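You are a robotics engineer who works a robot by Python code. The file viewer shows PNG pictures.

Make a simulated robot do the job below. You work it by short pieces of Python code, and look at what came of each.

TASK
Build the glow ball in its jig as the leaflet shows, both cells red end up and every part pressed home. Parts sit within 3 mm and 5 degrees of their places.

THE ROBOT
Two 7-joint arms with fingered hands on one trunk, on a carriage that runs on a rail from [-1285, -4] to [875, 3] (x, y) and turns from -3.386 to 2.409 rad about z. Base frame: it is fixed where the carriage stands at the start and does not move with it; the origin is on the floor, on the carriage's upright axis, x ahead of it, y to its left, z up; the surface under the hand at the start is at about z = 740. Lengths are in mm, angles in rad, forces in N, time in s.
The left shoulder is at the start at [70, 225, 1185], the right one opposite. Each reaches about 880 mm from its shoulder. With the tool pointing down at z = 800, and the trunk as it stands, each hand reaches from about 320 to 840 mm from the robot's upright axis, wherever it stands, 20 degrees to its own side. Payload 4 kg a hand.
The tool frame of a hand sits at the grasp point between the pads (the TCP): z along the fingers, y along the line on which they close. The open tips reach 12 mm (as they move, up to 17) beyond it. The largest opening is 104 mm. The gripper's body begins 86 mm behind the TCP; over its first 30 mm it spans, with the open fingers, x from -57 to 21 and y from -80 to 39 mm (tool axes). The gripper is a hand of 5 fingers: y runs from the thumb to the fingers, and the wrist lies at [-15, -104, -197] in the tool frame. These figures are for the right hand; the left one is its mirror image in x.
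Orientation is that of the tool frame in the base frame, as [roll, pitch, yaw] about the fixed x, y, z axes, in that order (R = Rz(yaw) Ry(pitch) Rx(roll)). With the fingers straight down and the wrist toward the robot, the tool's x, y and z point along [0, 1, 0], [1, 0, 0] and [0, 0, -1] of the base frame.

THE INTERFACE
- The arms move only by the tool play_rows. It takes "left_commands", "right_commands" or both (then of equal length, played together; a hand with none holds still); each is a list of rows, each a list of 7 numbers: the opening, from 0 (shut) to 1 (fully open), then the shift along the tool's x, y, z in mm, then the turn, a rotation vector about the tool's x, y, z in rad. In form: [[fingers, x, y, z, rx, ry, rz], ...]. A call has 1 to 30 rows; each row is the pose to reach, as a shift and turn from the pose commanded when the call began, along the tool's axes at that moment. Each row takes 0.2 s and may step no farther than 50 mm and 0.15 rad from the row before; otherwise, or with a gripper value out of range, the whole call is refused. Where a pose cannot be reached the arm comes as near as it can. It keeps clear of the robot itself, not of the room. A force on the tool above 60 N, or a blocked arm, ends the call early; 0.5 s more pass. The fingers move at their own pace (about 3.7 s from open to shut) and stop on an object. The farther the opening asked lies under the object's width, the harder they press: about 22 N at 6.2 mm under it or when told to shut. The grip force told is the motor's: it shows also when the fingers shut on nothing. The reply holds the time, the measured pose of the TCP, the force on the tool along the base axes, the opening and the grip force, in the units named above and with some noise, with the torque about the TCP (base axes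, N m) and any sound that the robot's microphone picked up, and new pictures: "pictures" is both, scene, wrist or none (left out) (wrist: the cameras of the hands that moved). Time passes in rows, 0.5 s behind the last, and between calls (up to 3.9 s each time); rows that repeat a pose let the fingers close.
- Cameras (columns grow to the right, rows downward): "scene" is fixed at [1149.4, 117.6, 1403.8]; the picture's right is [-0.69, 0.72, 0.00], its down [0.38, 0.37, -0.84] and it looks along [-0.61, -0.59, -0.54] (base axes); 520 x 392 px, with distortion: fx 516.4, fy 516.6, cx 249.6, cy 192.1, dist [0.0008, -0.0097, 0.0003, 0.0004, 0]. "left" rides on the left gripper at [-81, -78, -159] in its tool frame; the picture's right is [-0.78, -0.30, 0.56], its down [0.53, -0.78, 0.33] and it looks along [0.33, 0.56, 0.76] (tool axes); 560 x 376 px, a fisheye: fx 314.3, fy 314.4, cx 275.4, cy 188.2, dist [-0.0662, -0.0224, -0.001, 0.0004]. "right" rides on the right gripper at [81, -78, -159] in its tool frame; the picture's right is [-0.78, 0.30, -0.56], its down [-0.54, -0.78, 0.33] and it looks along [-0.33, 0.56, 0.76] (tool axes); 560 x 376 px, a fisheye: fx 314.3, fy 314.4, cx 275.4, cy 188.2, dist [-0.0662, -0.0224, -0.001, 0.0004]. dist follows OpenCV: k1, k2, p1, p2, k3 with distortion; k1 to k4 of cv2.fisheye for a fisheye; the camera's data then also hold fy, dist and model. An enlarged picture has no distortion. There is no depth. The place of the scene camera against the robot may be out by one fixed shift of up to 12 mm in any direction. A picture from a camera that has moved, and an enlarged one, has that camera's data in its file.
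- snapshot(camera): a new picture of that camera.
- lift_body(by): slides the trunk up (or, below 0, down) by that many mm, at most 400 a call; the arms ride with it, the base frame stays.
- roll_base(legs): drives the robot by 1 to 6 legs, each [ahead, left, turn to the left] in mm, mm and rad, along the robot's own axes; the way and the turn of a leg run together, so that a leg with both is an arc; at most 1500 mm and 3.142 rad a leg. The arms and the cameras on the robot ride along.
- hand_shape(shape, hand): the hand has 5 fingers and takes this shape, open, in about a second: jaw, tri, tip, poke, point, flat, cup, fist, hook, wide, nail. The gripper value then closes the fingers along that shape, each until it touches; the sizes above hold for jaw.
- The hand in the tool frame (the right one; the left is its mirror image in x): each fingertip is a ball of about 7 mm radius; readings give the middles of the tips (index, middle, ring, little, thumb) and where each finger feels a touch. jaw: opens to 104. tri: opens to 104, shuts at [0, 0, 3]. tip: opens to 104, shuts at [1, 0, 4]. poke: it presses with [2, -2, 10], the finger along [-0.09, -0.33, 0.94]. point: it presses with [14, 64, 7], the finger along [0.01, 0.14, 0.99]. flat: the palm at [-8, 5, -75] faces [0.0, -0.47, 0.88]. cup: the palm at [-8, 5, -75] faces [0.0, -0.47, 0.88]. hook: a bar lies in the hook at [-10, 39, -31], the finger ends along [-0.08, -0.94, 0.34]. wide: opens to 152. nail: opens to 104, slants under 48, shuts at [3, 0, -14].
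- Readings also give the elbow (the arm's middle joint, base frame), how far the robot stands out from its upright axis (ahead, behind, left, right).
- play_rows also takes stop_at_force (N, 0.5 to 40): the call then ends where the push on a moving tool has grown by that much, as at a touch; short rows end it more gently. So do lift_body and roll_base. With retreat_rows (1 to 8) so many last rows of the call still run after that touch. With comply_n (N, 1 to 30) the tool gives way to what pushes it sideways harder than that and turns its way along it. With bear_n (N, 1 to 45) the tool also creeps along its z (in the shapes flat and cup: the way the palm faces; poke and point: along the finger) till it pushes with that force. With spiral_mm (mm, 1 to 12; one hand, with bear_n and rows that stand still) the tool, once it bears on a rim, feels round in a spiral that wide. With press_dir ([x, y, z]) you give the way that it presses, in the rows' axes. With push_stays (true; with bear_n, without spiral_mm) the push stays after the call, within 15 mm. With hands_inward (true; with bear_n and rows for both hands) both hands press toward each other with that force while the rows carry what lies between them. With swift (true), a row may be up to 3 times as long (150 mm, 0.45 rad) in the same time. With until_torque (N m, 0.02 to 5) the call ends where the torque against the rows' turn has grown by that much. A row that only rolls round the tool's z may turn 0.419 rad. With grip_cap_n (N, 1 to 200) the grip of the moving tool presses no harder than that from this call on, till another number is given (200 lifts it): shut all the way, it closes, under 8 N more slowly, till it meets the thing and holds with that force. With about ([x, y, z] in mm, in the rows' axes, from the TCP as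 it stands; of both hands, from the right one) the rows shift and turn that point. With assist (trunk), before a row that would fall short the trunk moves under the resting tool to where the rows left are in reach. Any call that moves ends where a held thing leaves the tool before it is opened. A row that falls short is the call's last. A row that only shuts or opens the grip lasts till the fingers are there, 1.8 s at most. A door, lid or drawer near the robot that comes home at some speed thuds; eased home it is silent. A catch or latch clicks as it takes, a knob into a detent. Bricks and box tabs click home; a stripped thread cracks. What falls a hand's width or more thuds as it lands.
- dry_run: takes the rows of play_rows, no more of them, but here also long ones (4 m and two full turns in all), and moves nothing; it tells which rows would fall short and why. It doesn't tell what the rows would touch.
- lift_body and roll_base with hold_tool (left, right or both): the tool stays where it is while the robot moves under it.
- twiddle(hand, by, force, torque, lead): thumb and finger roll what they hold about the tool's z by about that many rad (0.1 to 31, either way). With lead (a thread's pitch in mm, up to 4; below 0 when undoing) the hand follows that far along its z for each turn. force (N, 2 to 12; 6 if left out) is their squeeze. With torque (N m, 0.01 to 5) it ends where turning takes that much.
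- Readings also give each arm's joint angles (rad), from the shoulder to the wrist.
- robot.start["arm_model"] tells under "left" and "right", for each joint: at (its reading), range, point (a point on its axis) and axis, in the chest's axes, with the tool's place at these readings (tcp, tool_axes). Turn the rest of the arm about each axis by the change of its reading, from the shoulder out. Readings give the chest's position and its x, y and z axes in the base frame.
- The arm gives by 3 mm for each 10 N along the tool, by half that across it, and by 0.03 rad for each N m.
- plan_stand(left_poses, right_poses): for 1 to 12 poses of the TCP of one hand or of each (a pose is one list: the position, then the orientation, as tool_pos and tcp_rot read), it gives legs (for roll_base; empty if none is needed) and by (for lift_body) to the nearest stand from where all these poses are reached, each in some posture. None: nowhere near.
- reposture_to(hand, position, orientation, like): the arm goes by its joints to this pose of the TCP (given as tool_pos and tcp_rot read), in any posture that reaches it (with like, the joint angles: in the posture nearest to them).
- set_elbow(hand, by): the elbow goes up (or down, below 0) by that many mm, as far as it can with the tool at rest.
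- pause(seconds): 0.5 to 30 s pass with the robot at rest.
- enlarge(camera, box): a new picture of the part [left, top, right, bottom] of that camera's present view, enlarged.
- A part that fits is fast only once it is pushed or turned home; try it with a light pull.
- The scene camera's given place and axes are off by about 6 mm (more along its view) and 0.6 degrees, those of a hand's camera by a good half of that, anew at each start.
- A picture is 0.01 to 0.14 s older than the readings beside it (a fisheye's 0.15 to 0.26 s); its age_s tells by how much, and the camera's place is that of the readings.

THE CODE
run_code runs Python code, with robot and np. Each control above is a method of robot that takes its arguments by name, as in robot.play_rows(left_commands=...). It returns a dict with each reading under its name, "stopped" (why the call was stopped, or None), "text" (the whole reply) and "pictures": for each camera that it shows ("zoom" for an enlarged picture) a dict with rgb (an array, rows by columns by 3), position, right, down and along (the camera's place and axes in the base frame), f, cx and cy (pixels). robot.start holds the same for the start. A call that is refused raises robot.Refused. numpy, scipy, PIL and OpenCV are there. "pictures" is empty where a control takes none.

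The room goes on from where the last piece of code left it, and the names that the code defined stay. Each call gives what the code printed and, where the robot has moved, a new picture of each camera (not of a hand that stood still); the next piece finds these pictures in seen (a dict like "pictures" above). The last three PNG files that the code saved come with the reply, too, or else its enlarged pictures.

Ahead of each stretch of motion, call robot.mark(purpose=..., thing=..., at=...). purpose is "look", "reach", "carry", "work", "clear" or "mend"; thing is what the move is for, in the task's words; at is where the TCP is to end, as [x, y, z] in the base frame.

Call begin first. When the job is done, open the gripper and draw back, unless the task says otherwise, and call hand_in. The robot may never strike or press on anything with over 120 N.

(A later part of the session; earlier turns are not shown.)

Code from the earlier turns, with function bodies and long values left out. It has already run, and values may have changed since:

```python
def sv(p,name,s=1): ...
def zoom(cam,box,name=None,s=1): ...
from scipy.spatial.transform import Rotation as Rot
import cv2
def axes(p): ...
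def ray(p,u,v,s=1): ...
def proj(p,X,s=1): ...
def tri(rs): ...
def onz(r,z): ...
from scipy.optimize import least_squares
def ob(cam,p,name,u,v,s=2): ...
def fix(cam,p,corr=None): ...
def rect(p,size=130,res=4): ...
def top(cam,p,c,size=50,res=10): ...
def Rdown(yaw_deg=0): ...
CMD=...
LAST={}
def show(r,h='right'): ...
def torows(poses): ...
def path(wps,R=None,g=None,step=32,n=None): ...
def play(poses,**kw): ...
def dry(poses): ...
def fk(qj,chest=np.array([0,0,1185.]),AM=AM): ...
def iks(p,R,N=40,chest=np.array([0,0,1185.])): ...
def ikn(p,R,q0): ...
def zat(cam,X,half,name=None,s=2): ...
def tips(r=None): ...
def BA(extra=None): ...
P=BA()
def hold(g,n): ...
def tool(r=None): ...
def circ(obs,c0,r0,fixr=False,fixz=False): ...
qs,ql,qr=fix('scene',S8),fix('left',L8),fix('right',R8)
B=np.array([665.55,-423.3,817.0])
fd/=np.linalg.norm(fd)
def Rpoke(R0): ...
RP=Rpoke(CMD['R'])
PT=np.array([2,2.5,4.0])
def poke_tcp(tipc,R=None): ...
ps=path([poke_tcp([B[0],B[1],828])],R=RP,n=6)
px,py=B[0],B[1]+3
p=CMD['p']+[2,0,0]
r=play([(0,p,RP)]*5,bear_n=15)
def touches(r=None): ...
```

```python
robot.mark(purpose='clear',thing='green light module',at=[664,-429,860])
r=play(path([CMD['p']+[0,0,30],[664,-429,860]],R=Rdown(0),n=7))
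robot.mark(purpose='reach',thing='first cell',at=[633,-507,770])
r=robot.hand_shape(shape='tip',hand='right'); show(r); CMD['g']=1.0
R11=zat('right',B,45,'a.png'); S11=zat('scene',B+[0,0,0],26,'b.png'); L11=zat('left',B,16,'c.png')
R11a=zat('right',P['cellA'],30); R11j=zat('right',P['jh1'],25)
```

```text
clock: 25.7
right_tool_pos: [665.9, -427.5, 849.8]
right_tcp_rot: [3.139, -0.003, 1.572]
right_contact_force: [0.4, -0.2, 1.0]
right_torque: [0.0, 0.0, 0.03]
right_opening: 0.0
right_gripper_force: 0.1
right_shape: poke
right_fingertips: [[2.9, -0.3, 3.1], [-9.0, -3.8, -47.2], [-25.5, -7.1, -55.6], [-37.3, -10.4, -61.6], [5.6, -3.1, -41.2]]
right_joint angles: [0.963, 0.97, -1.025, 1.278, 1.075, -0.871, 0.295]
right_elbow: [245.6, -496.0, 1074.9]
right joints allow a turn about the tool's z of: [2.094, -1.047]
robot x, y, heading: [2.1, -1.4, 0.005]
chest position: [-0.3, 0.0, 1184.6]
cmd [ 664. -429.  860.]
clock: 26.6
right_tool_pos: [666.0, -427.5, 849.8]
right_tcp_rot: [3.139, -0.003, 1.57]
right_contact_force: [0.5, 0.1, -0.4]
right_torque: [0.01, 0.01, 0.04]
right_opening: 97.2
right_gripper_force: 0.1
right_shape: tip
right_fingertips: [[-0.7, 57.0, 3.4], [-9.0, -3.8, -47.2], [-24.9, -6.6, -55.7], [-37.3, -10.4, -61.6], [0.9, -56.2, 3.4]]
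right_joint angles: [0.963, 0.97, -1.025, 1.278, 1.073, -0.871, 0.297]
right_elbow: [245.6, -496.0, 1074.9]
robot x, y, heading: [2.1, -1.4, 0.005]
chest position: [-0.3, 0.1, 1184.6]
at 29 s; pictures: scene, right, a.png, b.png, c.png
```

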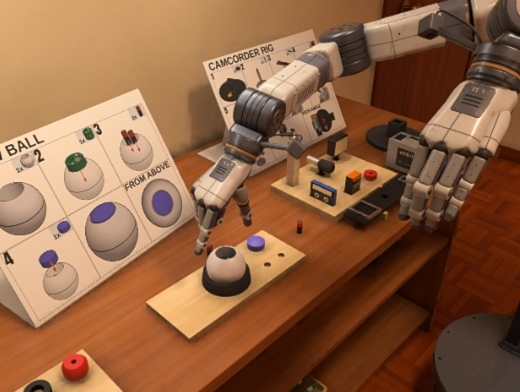

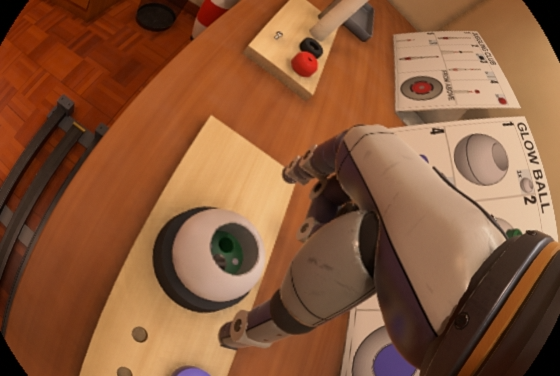

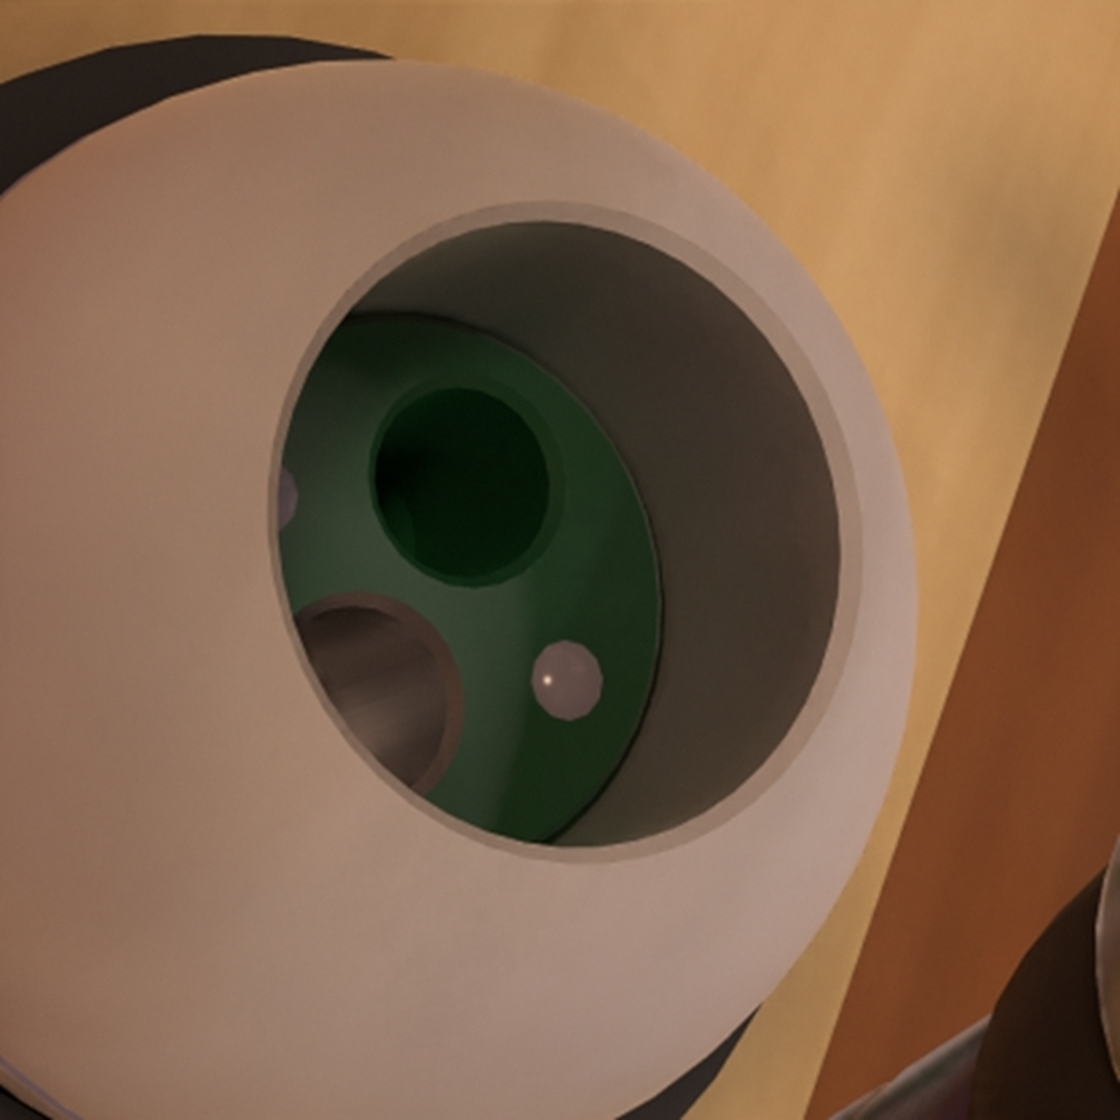

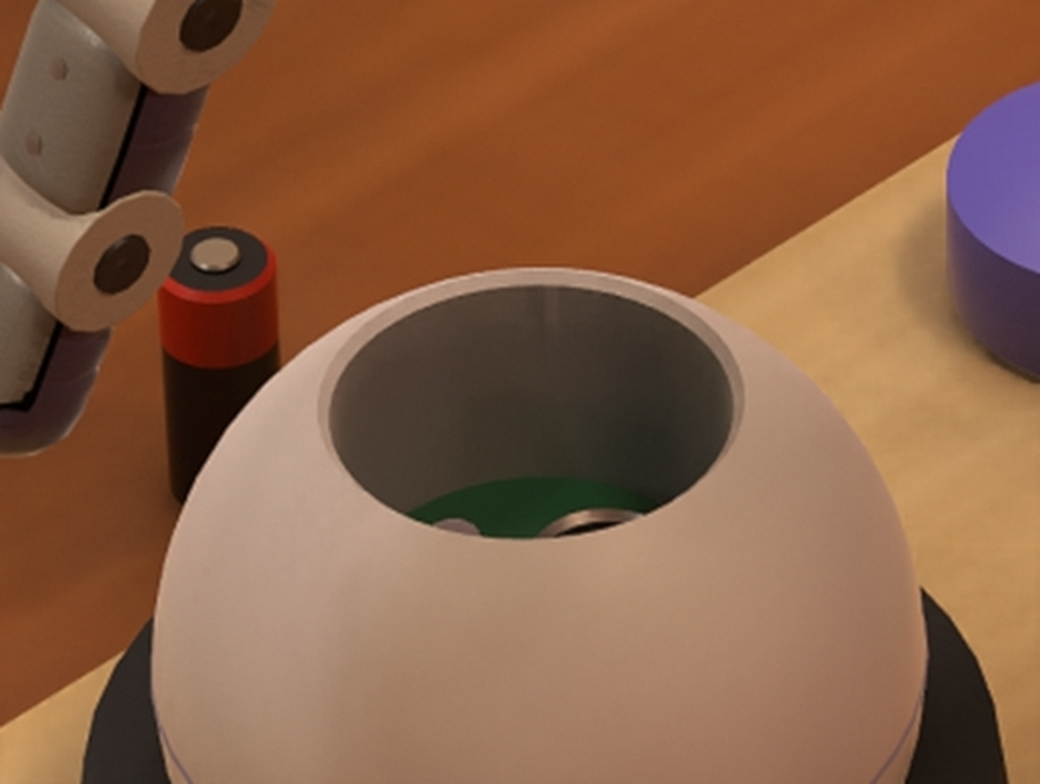

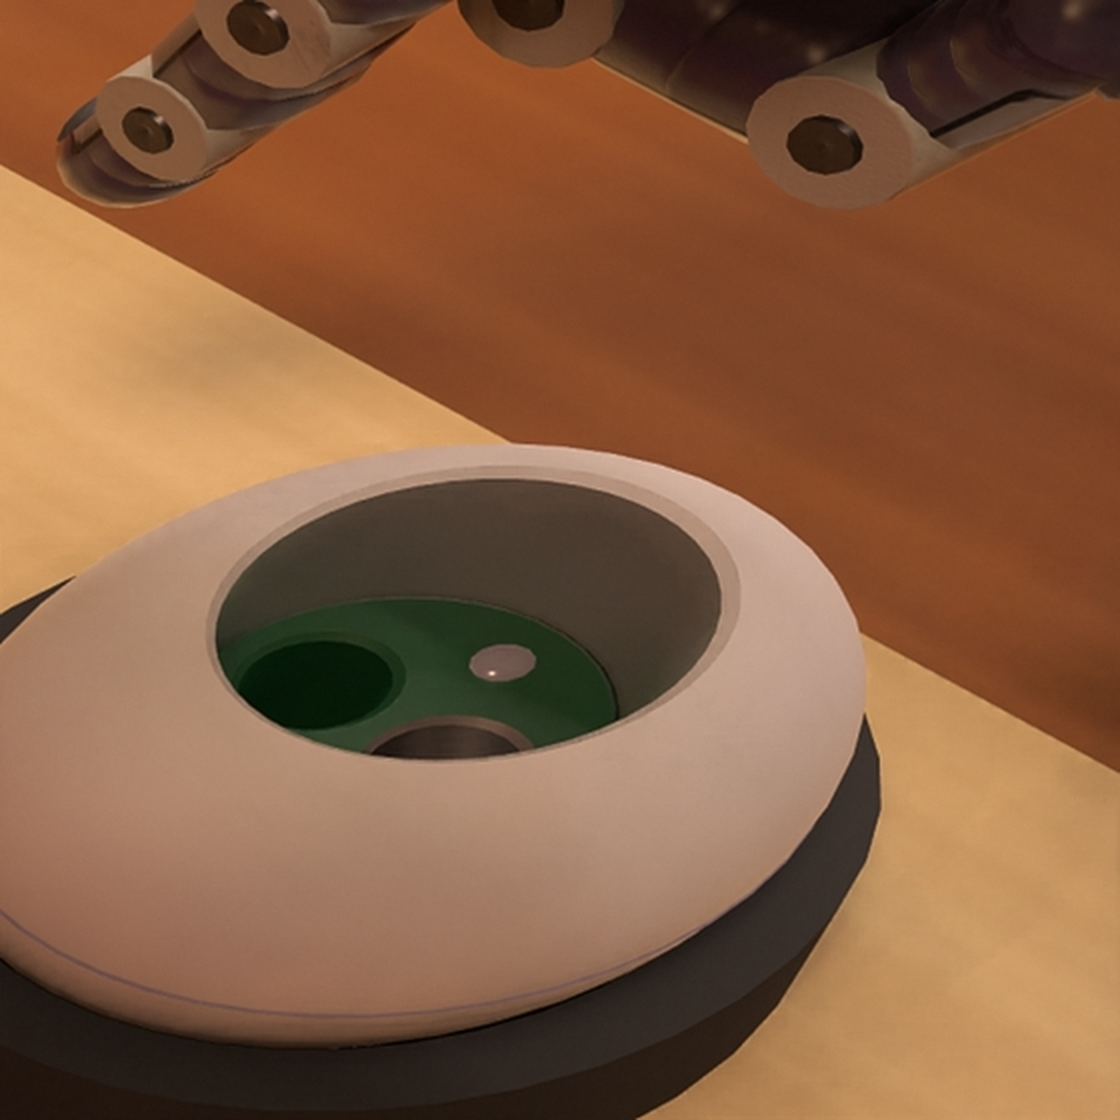

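```python
CMD['p']=np.array([666.0,-427.5,849.8])
from scipy.ndimage import map_coordinates, gaussian_filter
def cpts(c,r,ang,ax=None):
    a=np.radians(ang); v=np.c_[np.cos(a),np.sin(a),0*a]*r
    if ax is not None:
        k=np.cross([0,0,1],ax/np.linalg.norm(ax)); v=Rot.from_rotvec(k).apply(v)
    return np.array(c)+v
def overlay(q,curves,name=None,s=2,gam=0.7):
    im=cv2.resize(q['rgb'],None,fx=s,fy=s,interpolation=cv2.INTER_CUBIC); im=(255*(im/255.)**gam).astype(np.uint8)
    for X in curves:
        for u,v in proj(q,X,s): cv2.circle(im,(int(u*16),int(v*16)),20,(0,255,255),-1,cv2.LINE_AA,4)
    if name: sv(im,name)
    return im
qs,ql,qr=fix('scene',S11),fix('left',L11),fix('right',R11)
rimS11=[(317,405),(340,345),(400,297),(470,275),(535,270),(610,280),(690,315),(735,362),(745,403),(715,474),(640,519),(530,540),(430,526),(350,477)]
rimL11=[(206,636),(235,567),(330,500),(420,473),(505,465),(620,481),(715,535),(741,592),(700,675),(600,736),(440,762),(330,748),(240,700)]
rimR11=[(268,505),(285,390),(350,285),(440,222),(540,201),(660,224),(770,305),(840,420),(862,545),(840,680),(770,787),(680,847),(580,863),(470,839),(360,745),(295,635)]
for q,pp in ((qs,rimS11),(ql,rimL11),(qr,rimR11)): print(circ([(q,pp)],[665,-423,817],19.5,False,True))
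print(circ([(qs,rimS11),(ql,rimL11),(qr,rimR11)],B,19.3))
def local(q,pts,r=19.7,full=True):
    def res(t):
        qq=dict(q); qq['position']=q['position']+t
        return [np.linalg.norm(onz(ray(qq,u,v,2),B[2])[:2]-B[:2])-r for u,v in pts]+list(t*(0.01 if full else 0.1))
    s=least_squares(res,np.zeros(3)); qq=dict(q); qq['position']=q['position']+s.x; return qq,s.x
DT={}
for c,q,pp in (('scene',qs,rimS11),('left',ql,rimL11),('right',qr,rimR11)):
    DT[c]=local(q,pp)[1]; print(c,DT[c])
def fx(c,p):
    q=fix(c,p); q['position']=q['position']+DT[c]; return q
qs,ql,qr=fx('scene',S11),fx('left',L11),fx('right',R11)
for z in (793,793.5,794,794.5,795):
    print(z,onz(ray(qr,567.5,680,2),z)-B,onz(ray(ql,503,662.5,2),z)-B,onz(ray(qr,467,481,2),z)-B)
A=np.arange(0,360,10)
ZM=794.2
cv=[cpts(B,19.7,A),cpts([B[0],B[1],ZM],17.8,A),cpts([B[0]+8.25,B[1],ZM],7,A),cpts([B[0]-8.25,B[1],ZM],7,A),cpts([B[0],B[1]-12,ZM],2.6,A[::3])]
overlay(qr,cv,'a.png');overlay(qs,cv,'b.png');overlay(ql,cv,'c.png');
```

```text
(array([ 665.66, -423.39,  817.  ,   19.66]), np.float64(0.52))
(array([ 664.95, -421.41,  817.  ,   19.52]), np.float64(0.18))
(array([ 665.33, -422.14,  817.  ,   19.77]), np.float64(0.34))
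(array([ 665.3 , -422.31,  817.02,   19.66]), np.float64(1.54))
scene [0.66 0.96 0.94]
left [-0.55  0.39  3.68]
right [ 0.52 -1.43 -0.73]
793 [ -0.25 -12.5  -24.  ] [ -0.19 -12.48 -24.  ] [  8.2   -0.54 -24.  ]
793.5 [ -0.43 -12.31 -23.5 ] [ -0.34 -12.18 -23.5 ] [  8.    -0.37 -23.5 ]
794 [ -0.62 -12.11 -23.  ] [ -0.48 -11.87 -23.  ] [  7.8  -0.2 -23. ]
794.5 [ -0.8  -11.91 -22.5 ] [ -0.63 -11.56 -22.5 ] [  7.6   -0.03 -22.5 ]
795 [ -0.98 -11.72 -22.  ] [ -0.78 -11.26 -22.  ] [  7.4    0.13 -22.  ]
at 29 s; pictures: a.png, b.png, c.png
```

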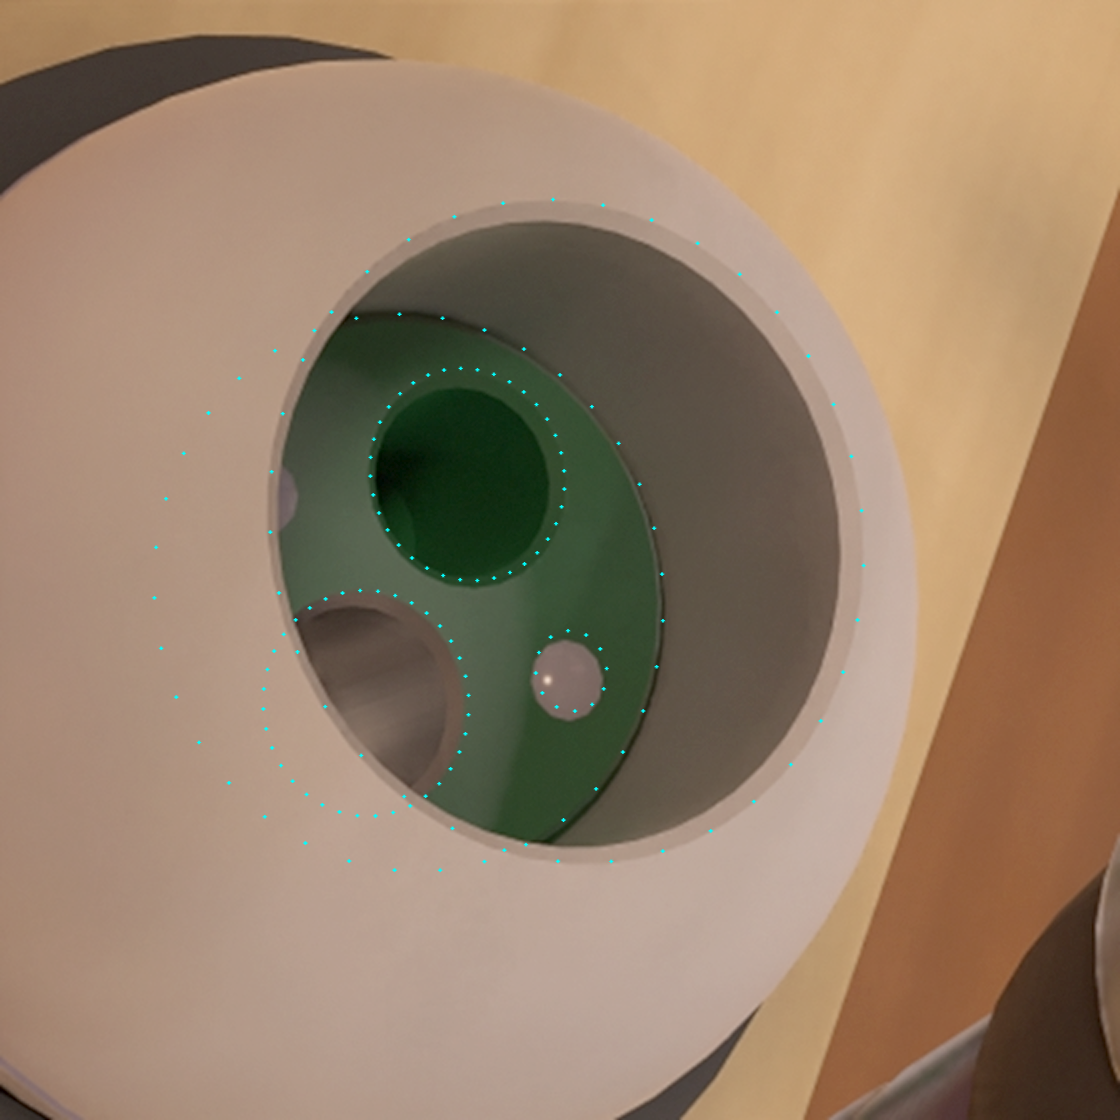

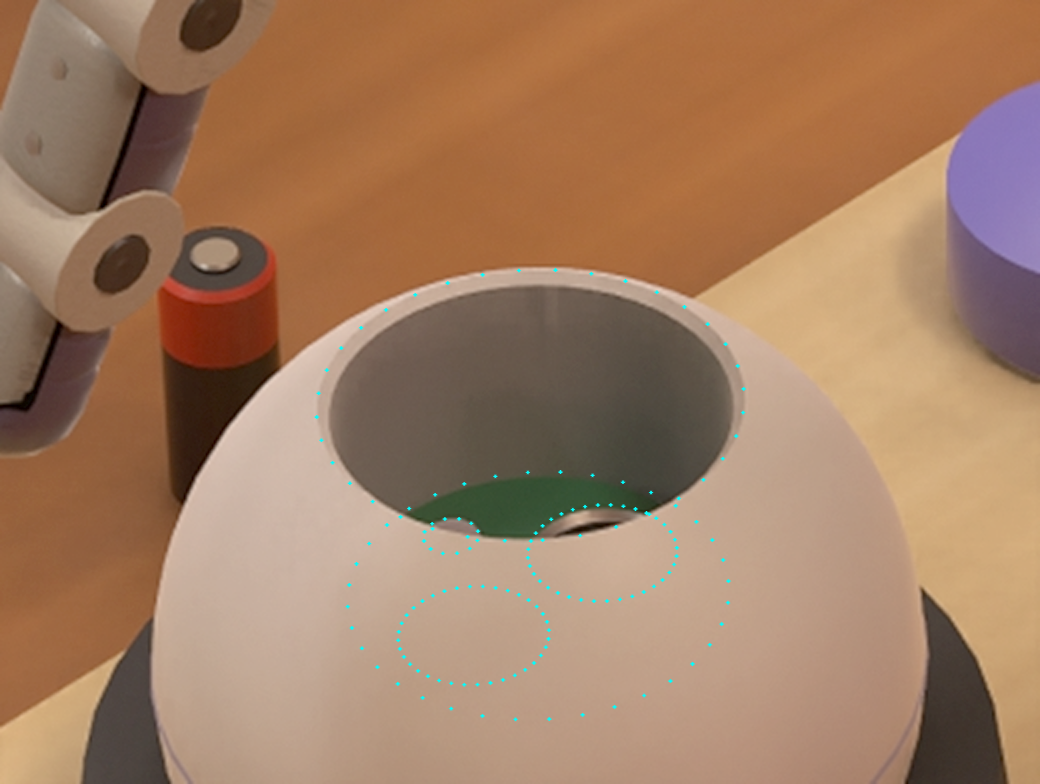

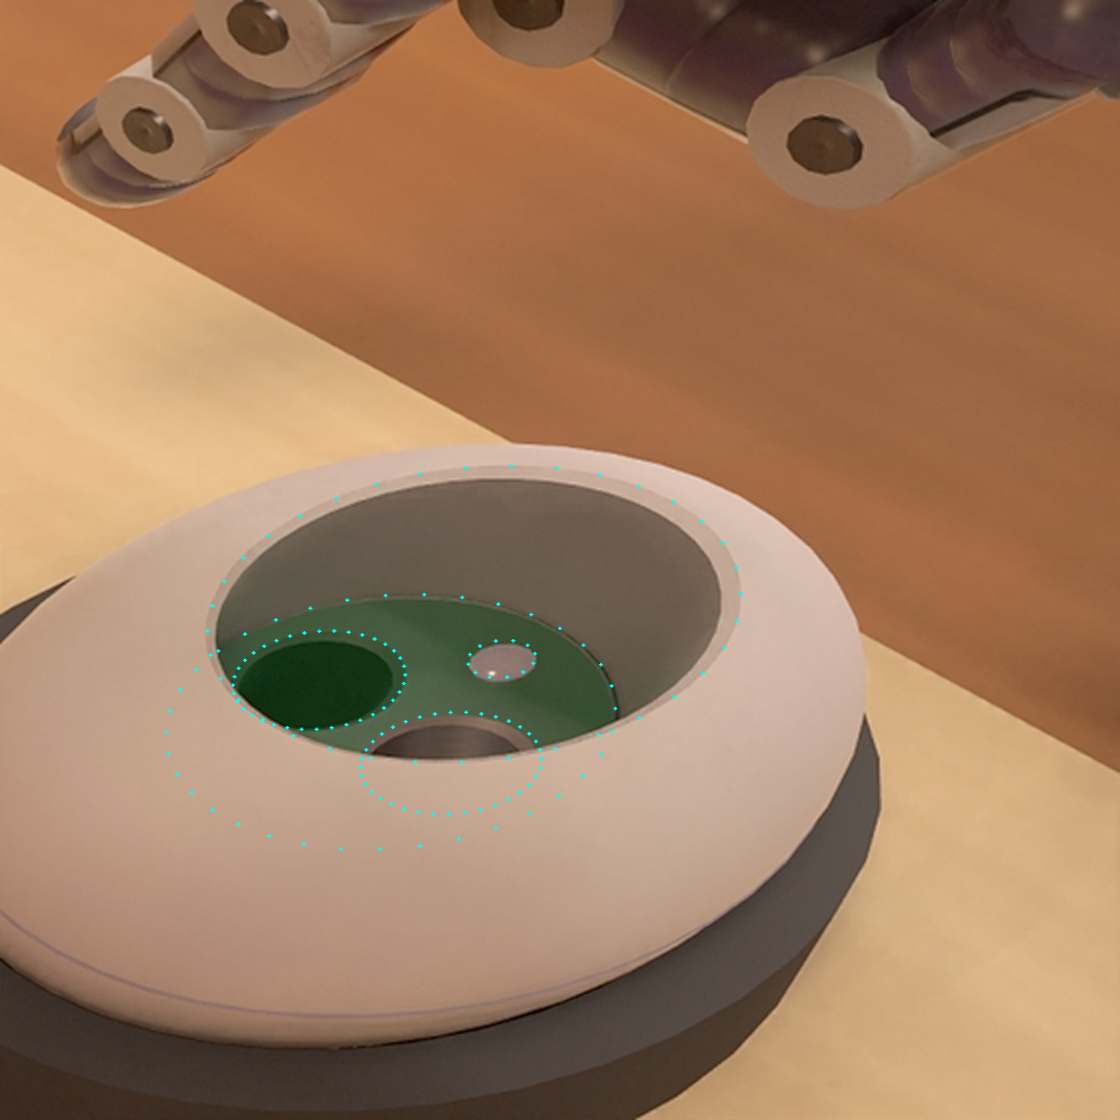

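```python
HG=np.array([B[0]+8.0,B[1]-0.3,793.7]); HM=np.array([B[0]-8.4,B[1]+0.1,793.7])
A=np.arange(0,360,15)
q=fx('right',R11a); c=P['cellA']
overlay(q,[cpts([c[0],c[1],768.2],6,A),cpts([c[0],c[1],740.5],6,A)],'a.png',1.5)
q=fx('right',R11j); overlay(q,[cpts(P['jh1'],6.6,A)],'b.png',1.5)
SB=zat('scene',P['cellB']-[0,0,14],20); q=fix('scene',SB); c=P['cellB']
overlay(q,[cpts([c[0],c[1],768.0],6,A),cpts([c[0],c[1],740.5],6,A)],'c.png');
```

```text
at 31 s; pictures: a.png, b.png, c.png
```

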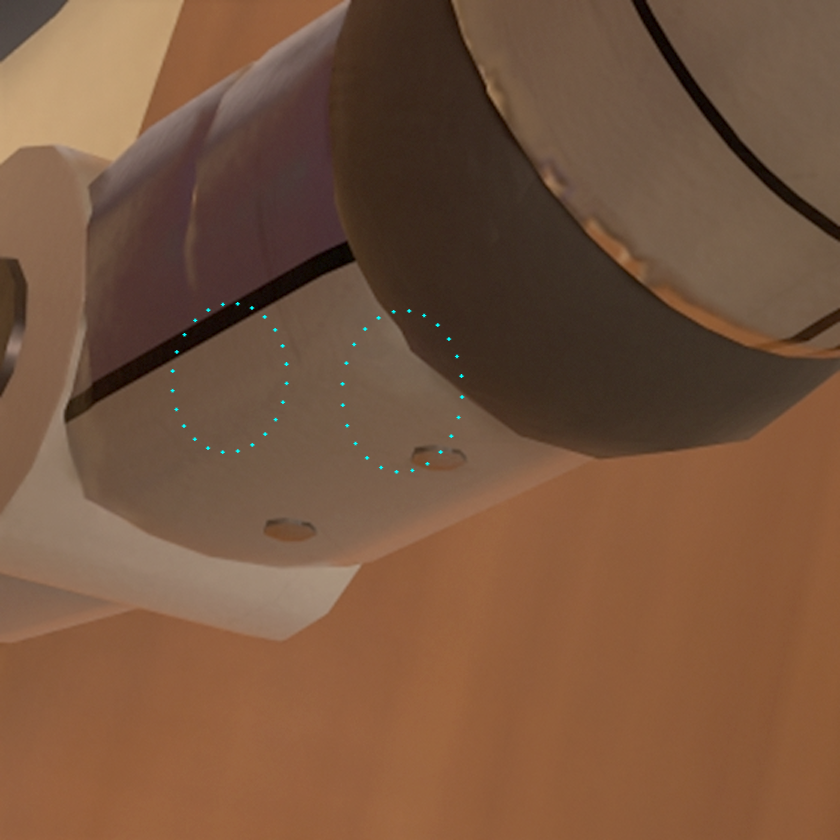

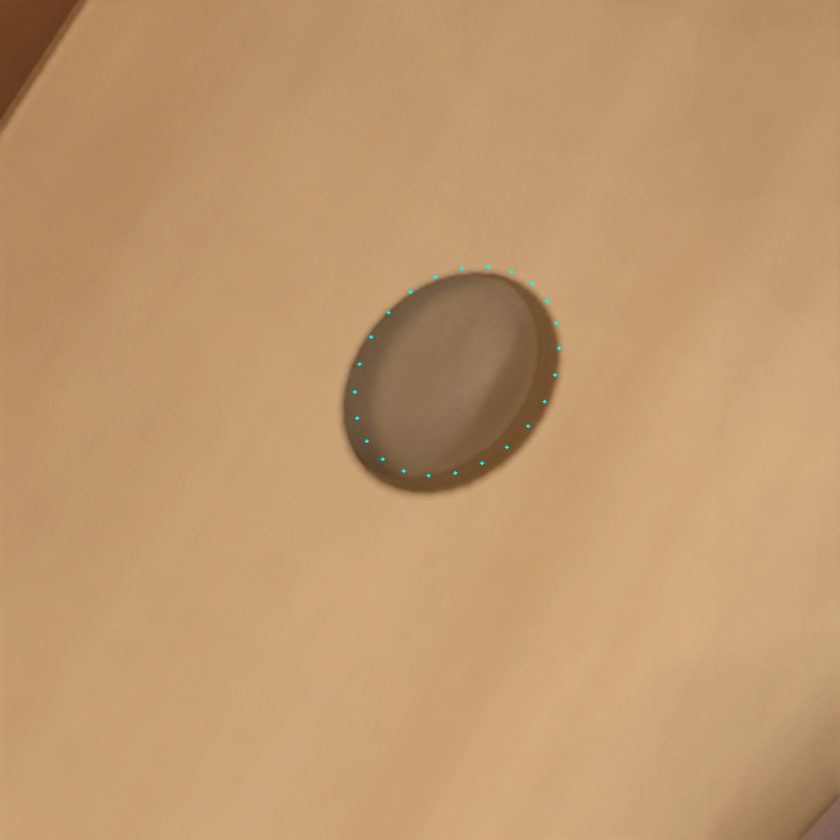

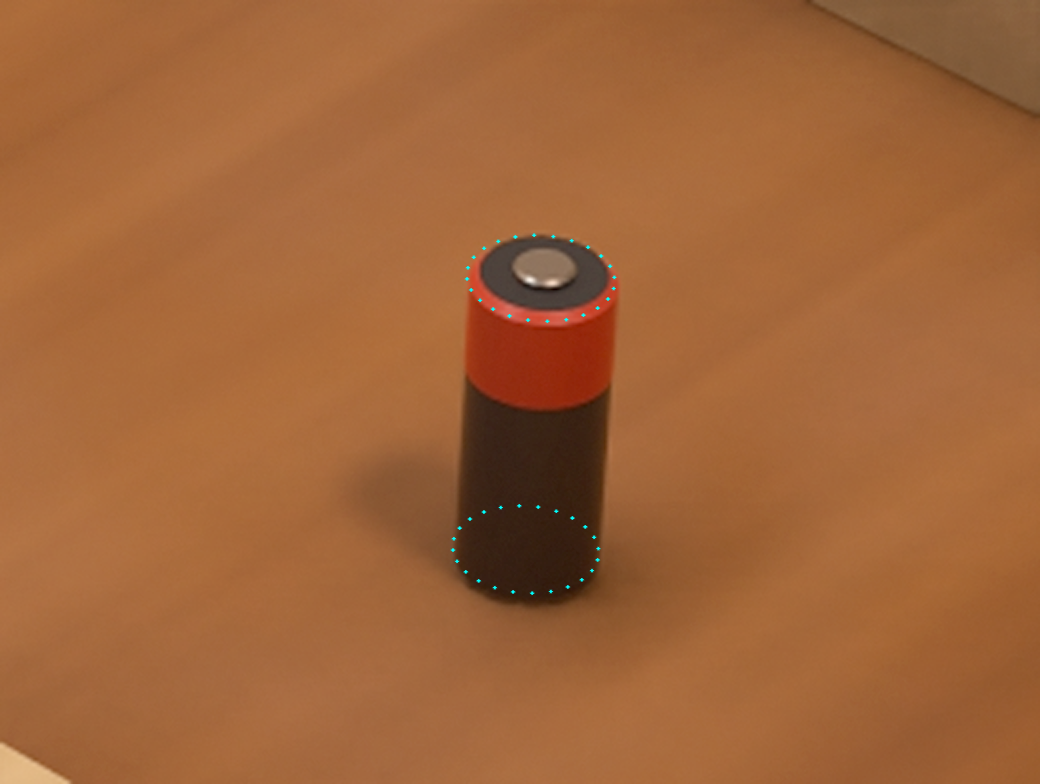

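```python
robot.mark(purpose='reach',thing='first cell',at=[633,-506,769])
ps=path([[645,-490,838],[632.8,-505.8,800],[632.8,-505.8,775]],g=0.25,n=14)
r=play(ps+ps[-1:])
cA=P['cellA']
R12=zat('right',cA-[0,0,6],45,'a.png'); S12=zat('scene',cA,24,'b.png'); L12=zat('left',cA,14,'c.png')
print(tips()[[0,4]])
```

```text
clock: 33.8
right_tool_pos: [632.9, -506.4, 775.5]
right_tcp_rot: [3.139, -0.003, 1.57]
right_contact_force: [-0.3, 0.3, -1.5]
right_torque: [0.03, 0.0, -0.02]
right_opening: 23.0
right_gripper_force: 0.0
right_shape: tip
right_fingertips: [[1.0, 19.2, 4.5], [-10.1, -4.6, -46.6], [-24.9, -6.6, -55.7], [-36.3, -8.0, -62.6], [0.0, -20.9, 3.5]]
right_joint angles: [0.822, 1.014, -1.014, 1.093, 1.281, -0.66, 0.01]
right_elbow: [218.4, -504.9, 1060.2]
right joints allow a turn about the tool's z of: [1.92, -0.698]
robot x, y, heading: [2.1, -1.4, 0.005]
chest position: [-0.3, 0.1, 1184.9]
cmd [ 632.8 -505.8  775. ]
[[ 652.11 -505.4   771.05]
 [ 612.01 -506.37  771.95]]
at 34 s; pictures: scene, right, a.png, b.png, c.png
```

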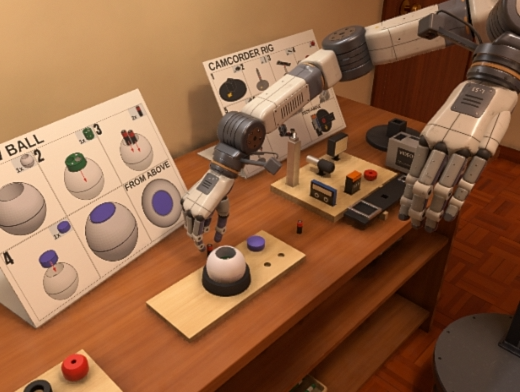

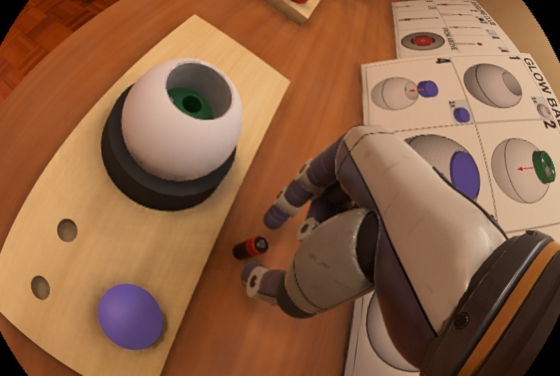

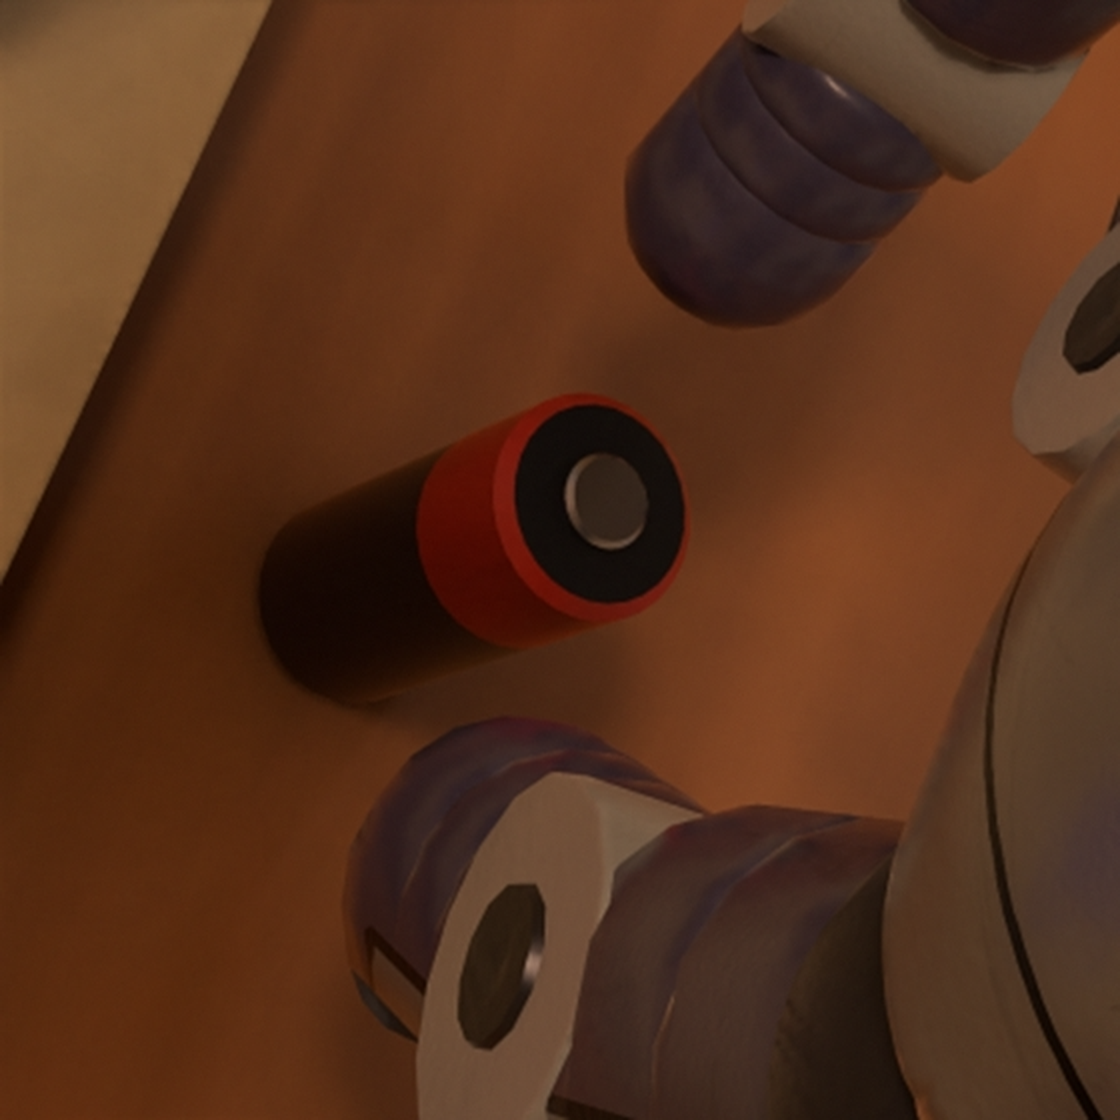

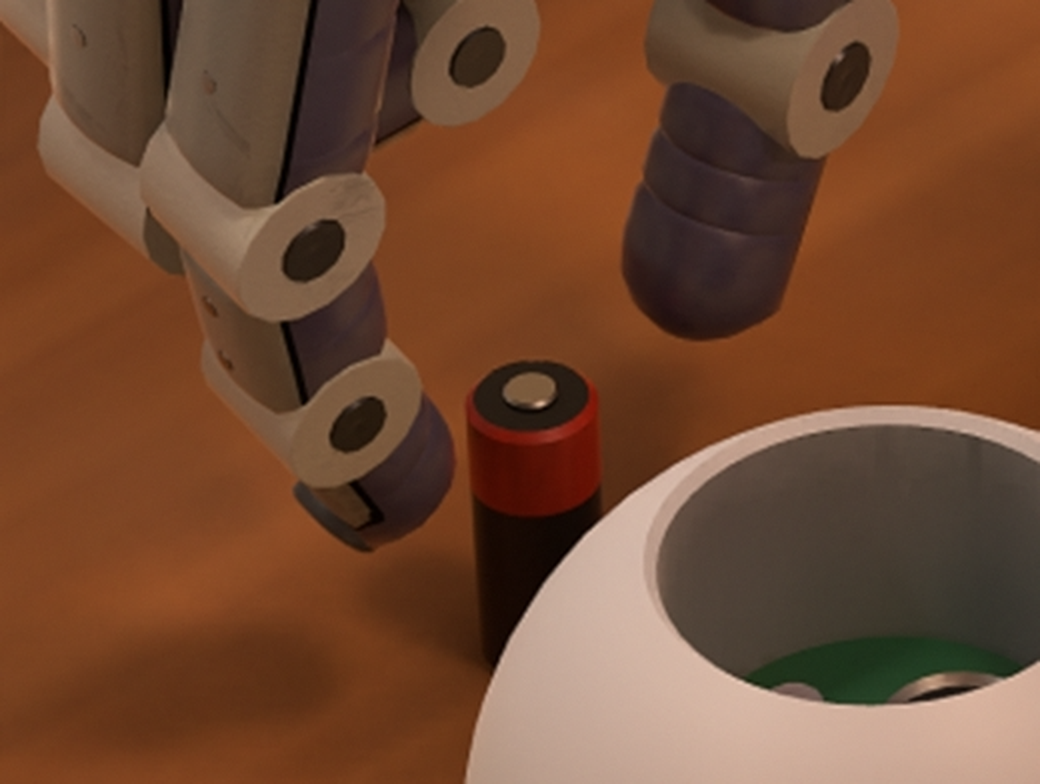

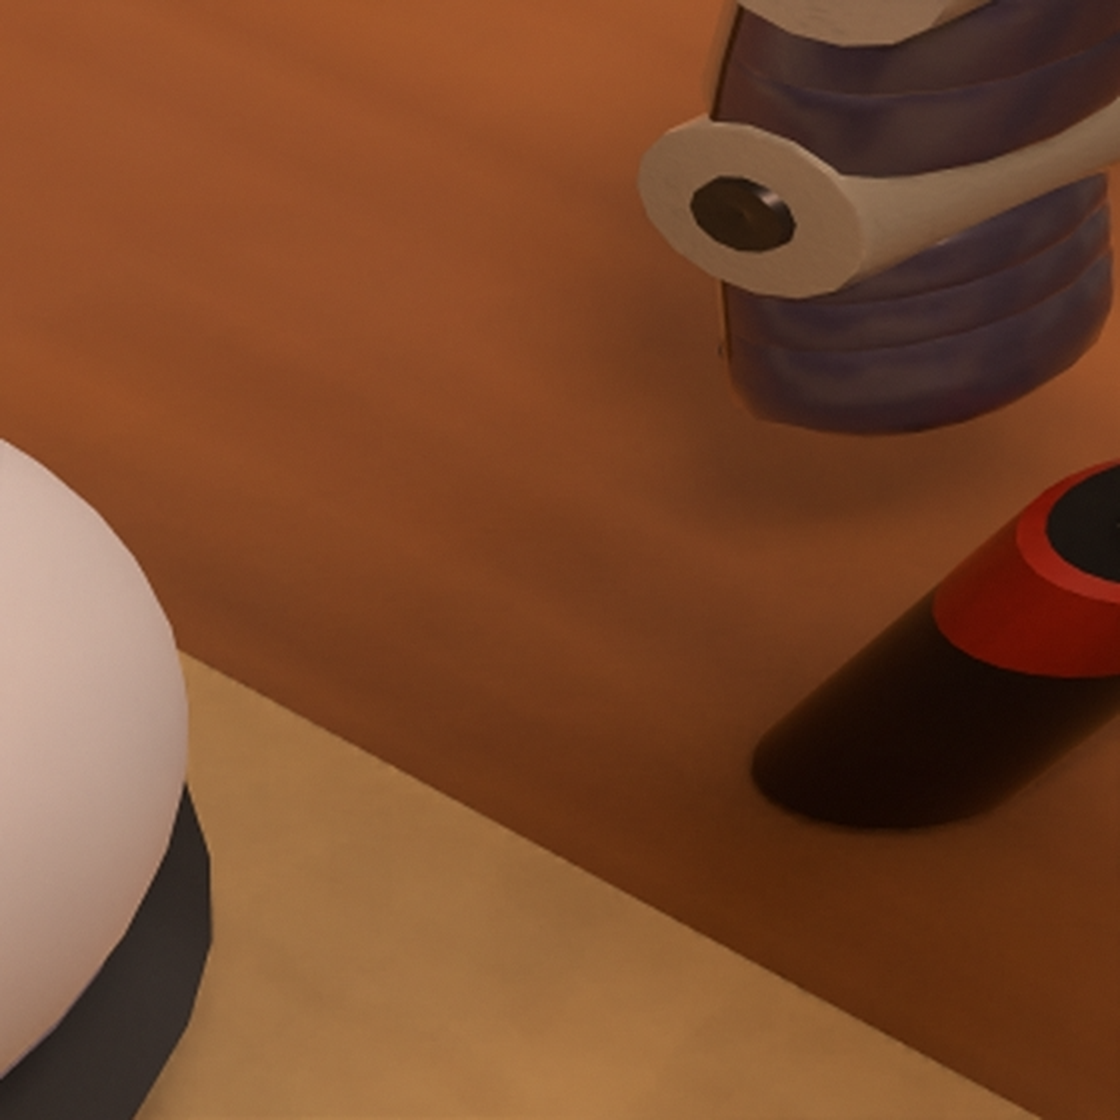

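```python
def sph(obs,c0,r0=7):
    rs=[ray(q,u,v,2) for q,pts in obs for u,v in pts]
    s=least_squares(lambda x:[np.linalg.norm(np.cross(x[:3]-o,d))-x[3] for o,d in rs],np.r_[c0,r0]); return s.x,np.abs(s.fun).max().round(2)
def pin(q,X,u,v):
    o,d=ray(q,u,v,2); e=(X-o)-((X-o)@d)*d; qq=dict(q); qq['position']=q['position']+e; return qq,e
qs,e1=pin(fix('scene',S12),cA,529,389); qr,e2=pin(fix('right',R12),cA,610,500); print(e1,e2)
T=tips()
print('index',sph([(qr,[(626,205),(637,255),(665,297),(705,321),(750,327),(800,314),(835,288)]),(qs,[(440,413),(455,460),(444,500),(415,531),(385,542)])],T[0]),T[0])
print('thumb',sph([(qr,[(343,900),(352,855),(412,755),(455,728),(505,716),(550,721)]),(qs,[(622,260),(630,297),(660,328),(700,339),(745,330),(778,305)])],T[4]),T[4])
print(cA)
```

```text
[ 0.13  0.34 -0.45] [ 0.01 -1.63  0.76]
index (array([ 652.48, -506.73,  772.74,    7.59]), np.float64(0.66)) [ 652.11 -505.4   771.05]
thumb (array([ 610.98, -507.08,  772.85,    7.9 ]), np.float64(0.38)) [ 612.01 -506.37  771.95]
[ 633.21 -506.81  769.71]
at 34 s; pictures: none, as the robot has not moved
```

```python
ps=path([[634.0,-506.0,768.8]],g=0.18,n=3)
r=play(ps,grip_cap_n=3)
R13a=zat('right',cA-[0,0,6],45,'c.png')
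r=play(hold(0.0,2),grip_cap_n=3)
R13=zat('right',cA-[0,0,6],45,'a.png'); S13=zat('scene',cA,24,'b.png')
print(tips()[[0,4]],touches())
```

```text
clock: 34.7
right_tool_pos: [633.1, -505.8, 770.0]
right_tcp_rot: [3.139, -0.003, 1.57]
right_contact_force: [-0.1, 0.1, -0.1]
right_torque: [-0.02, 0.02, 0.0]
right_opening: 18.6
right_gripper_force: 0.0
right_shape: tip
right_fingertips: [[1.2, 16.8, 3.8], [-10.1, -4.6, -46.6], [-24.9, -6.6, -55.7], [-36.3, -8.2, -62.0], [0.0, -16.4, 2.9]]
right_joint angles: [0.817, 1.002, -1.014, 1.075, 1.283, -0.649, 0.002]
right_elbow: [219.3, -500.9, 1056.7]
right joints allow a turn about the tool's z of: [1.92, -0.698]
robot x, y, heading: [2.1, -1.4, 0.005]
chest position: [-0.2, 0.1, 1184.9]
cmd [ 634.  -506.   768.8]
clock: 35.9
right_tool_pos: [632.9, -505.7, 770.0]
right_tcp_rot: [3.139, -0.003, 1.57]
right_contact_force: [0.1, 0.2, -0.2]
right_mean force: [-0.08, 0.08, 0.09]
right_torque: [0.0, -0.01, -0.01]
right_opening: 4.6
right_gripper_force: 3.5
right_shape: tip
right_fingertips: [[1.3, 11.2, 5.1], [-8.7, -3.4, -51.2], [-24.3, -7.2, -59.6], [-36.1, -8.3, -65.3], [0.8, -10.5, 2.6]]
right_touch: [[0.4, 5.9, 6.0], -, -, -, [-0.7, -4.9, 3.5]]
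right_joint angles: [0.817, 1.002, -1.014, 1.075, 1.283, -0.649, 0.002]
right_elbow: [219.3, -500.9, 1056.7]
right joints allow a turn about the tool's z of: [1.92, -0.698]
robot x, y, heading: [2.1, -1.4, 0.005]
chest position: [-0.3, 0.1, 1184.9]
cmd [ 634.  -506.   768.8]
[[ 644.11 -504.39  764.93]
 [ 622.41 -504.88  767.38]] [array([ 638.82, -505.29,  764.02]), array([ 628.01, -506.39,  766.49])]
at 36 s; pictures: scene, right, c.png, a.png, b.png
```

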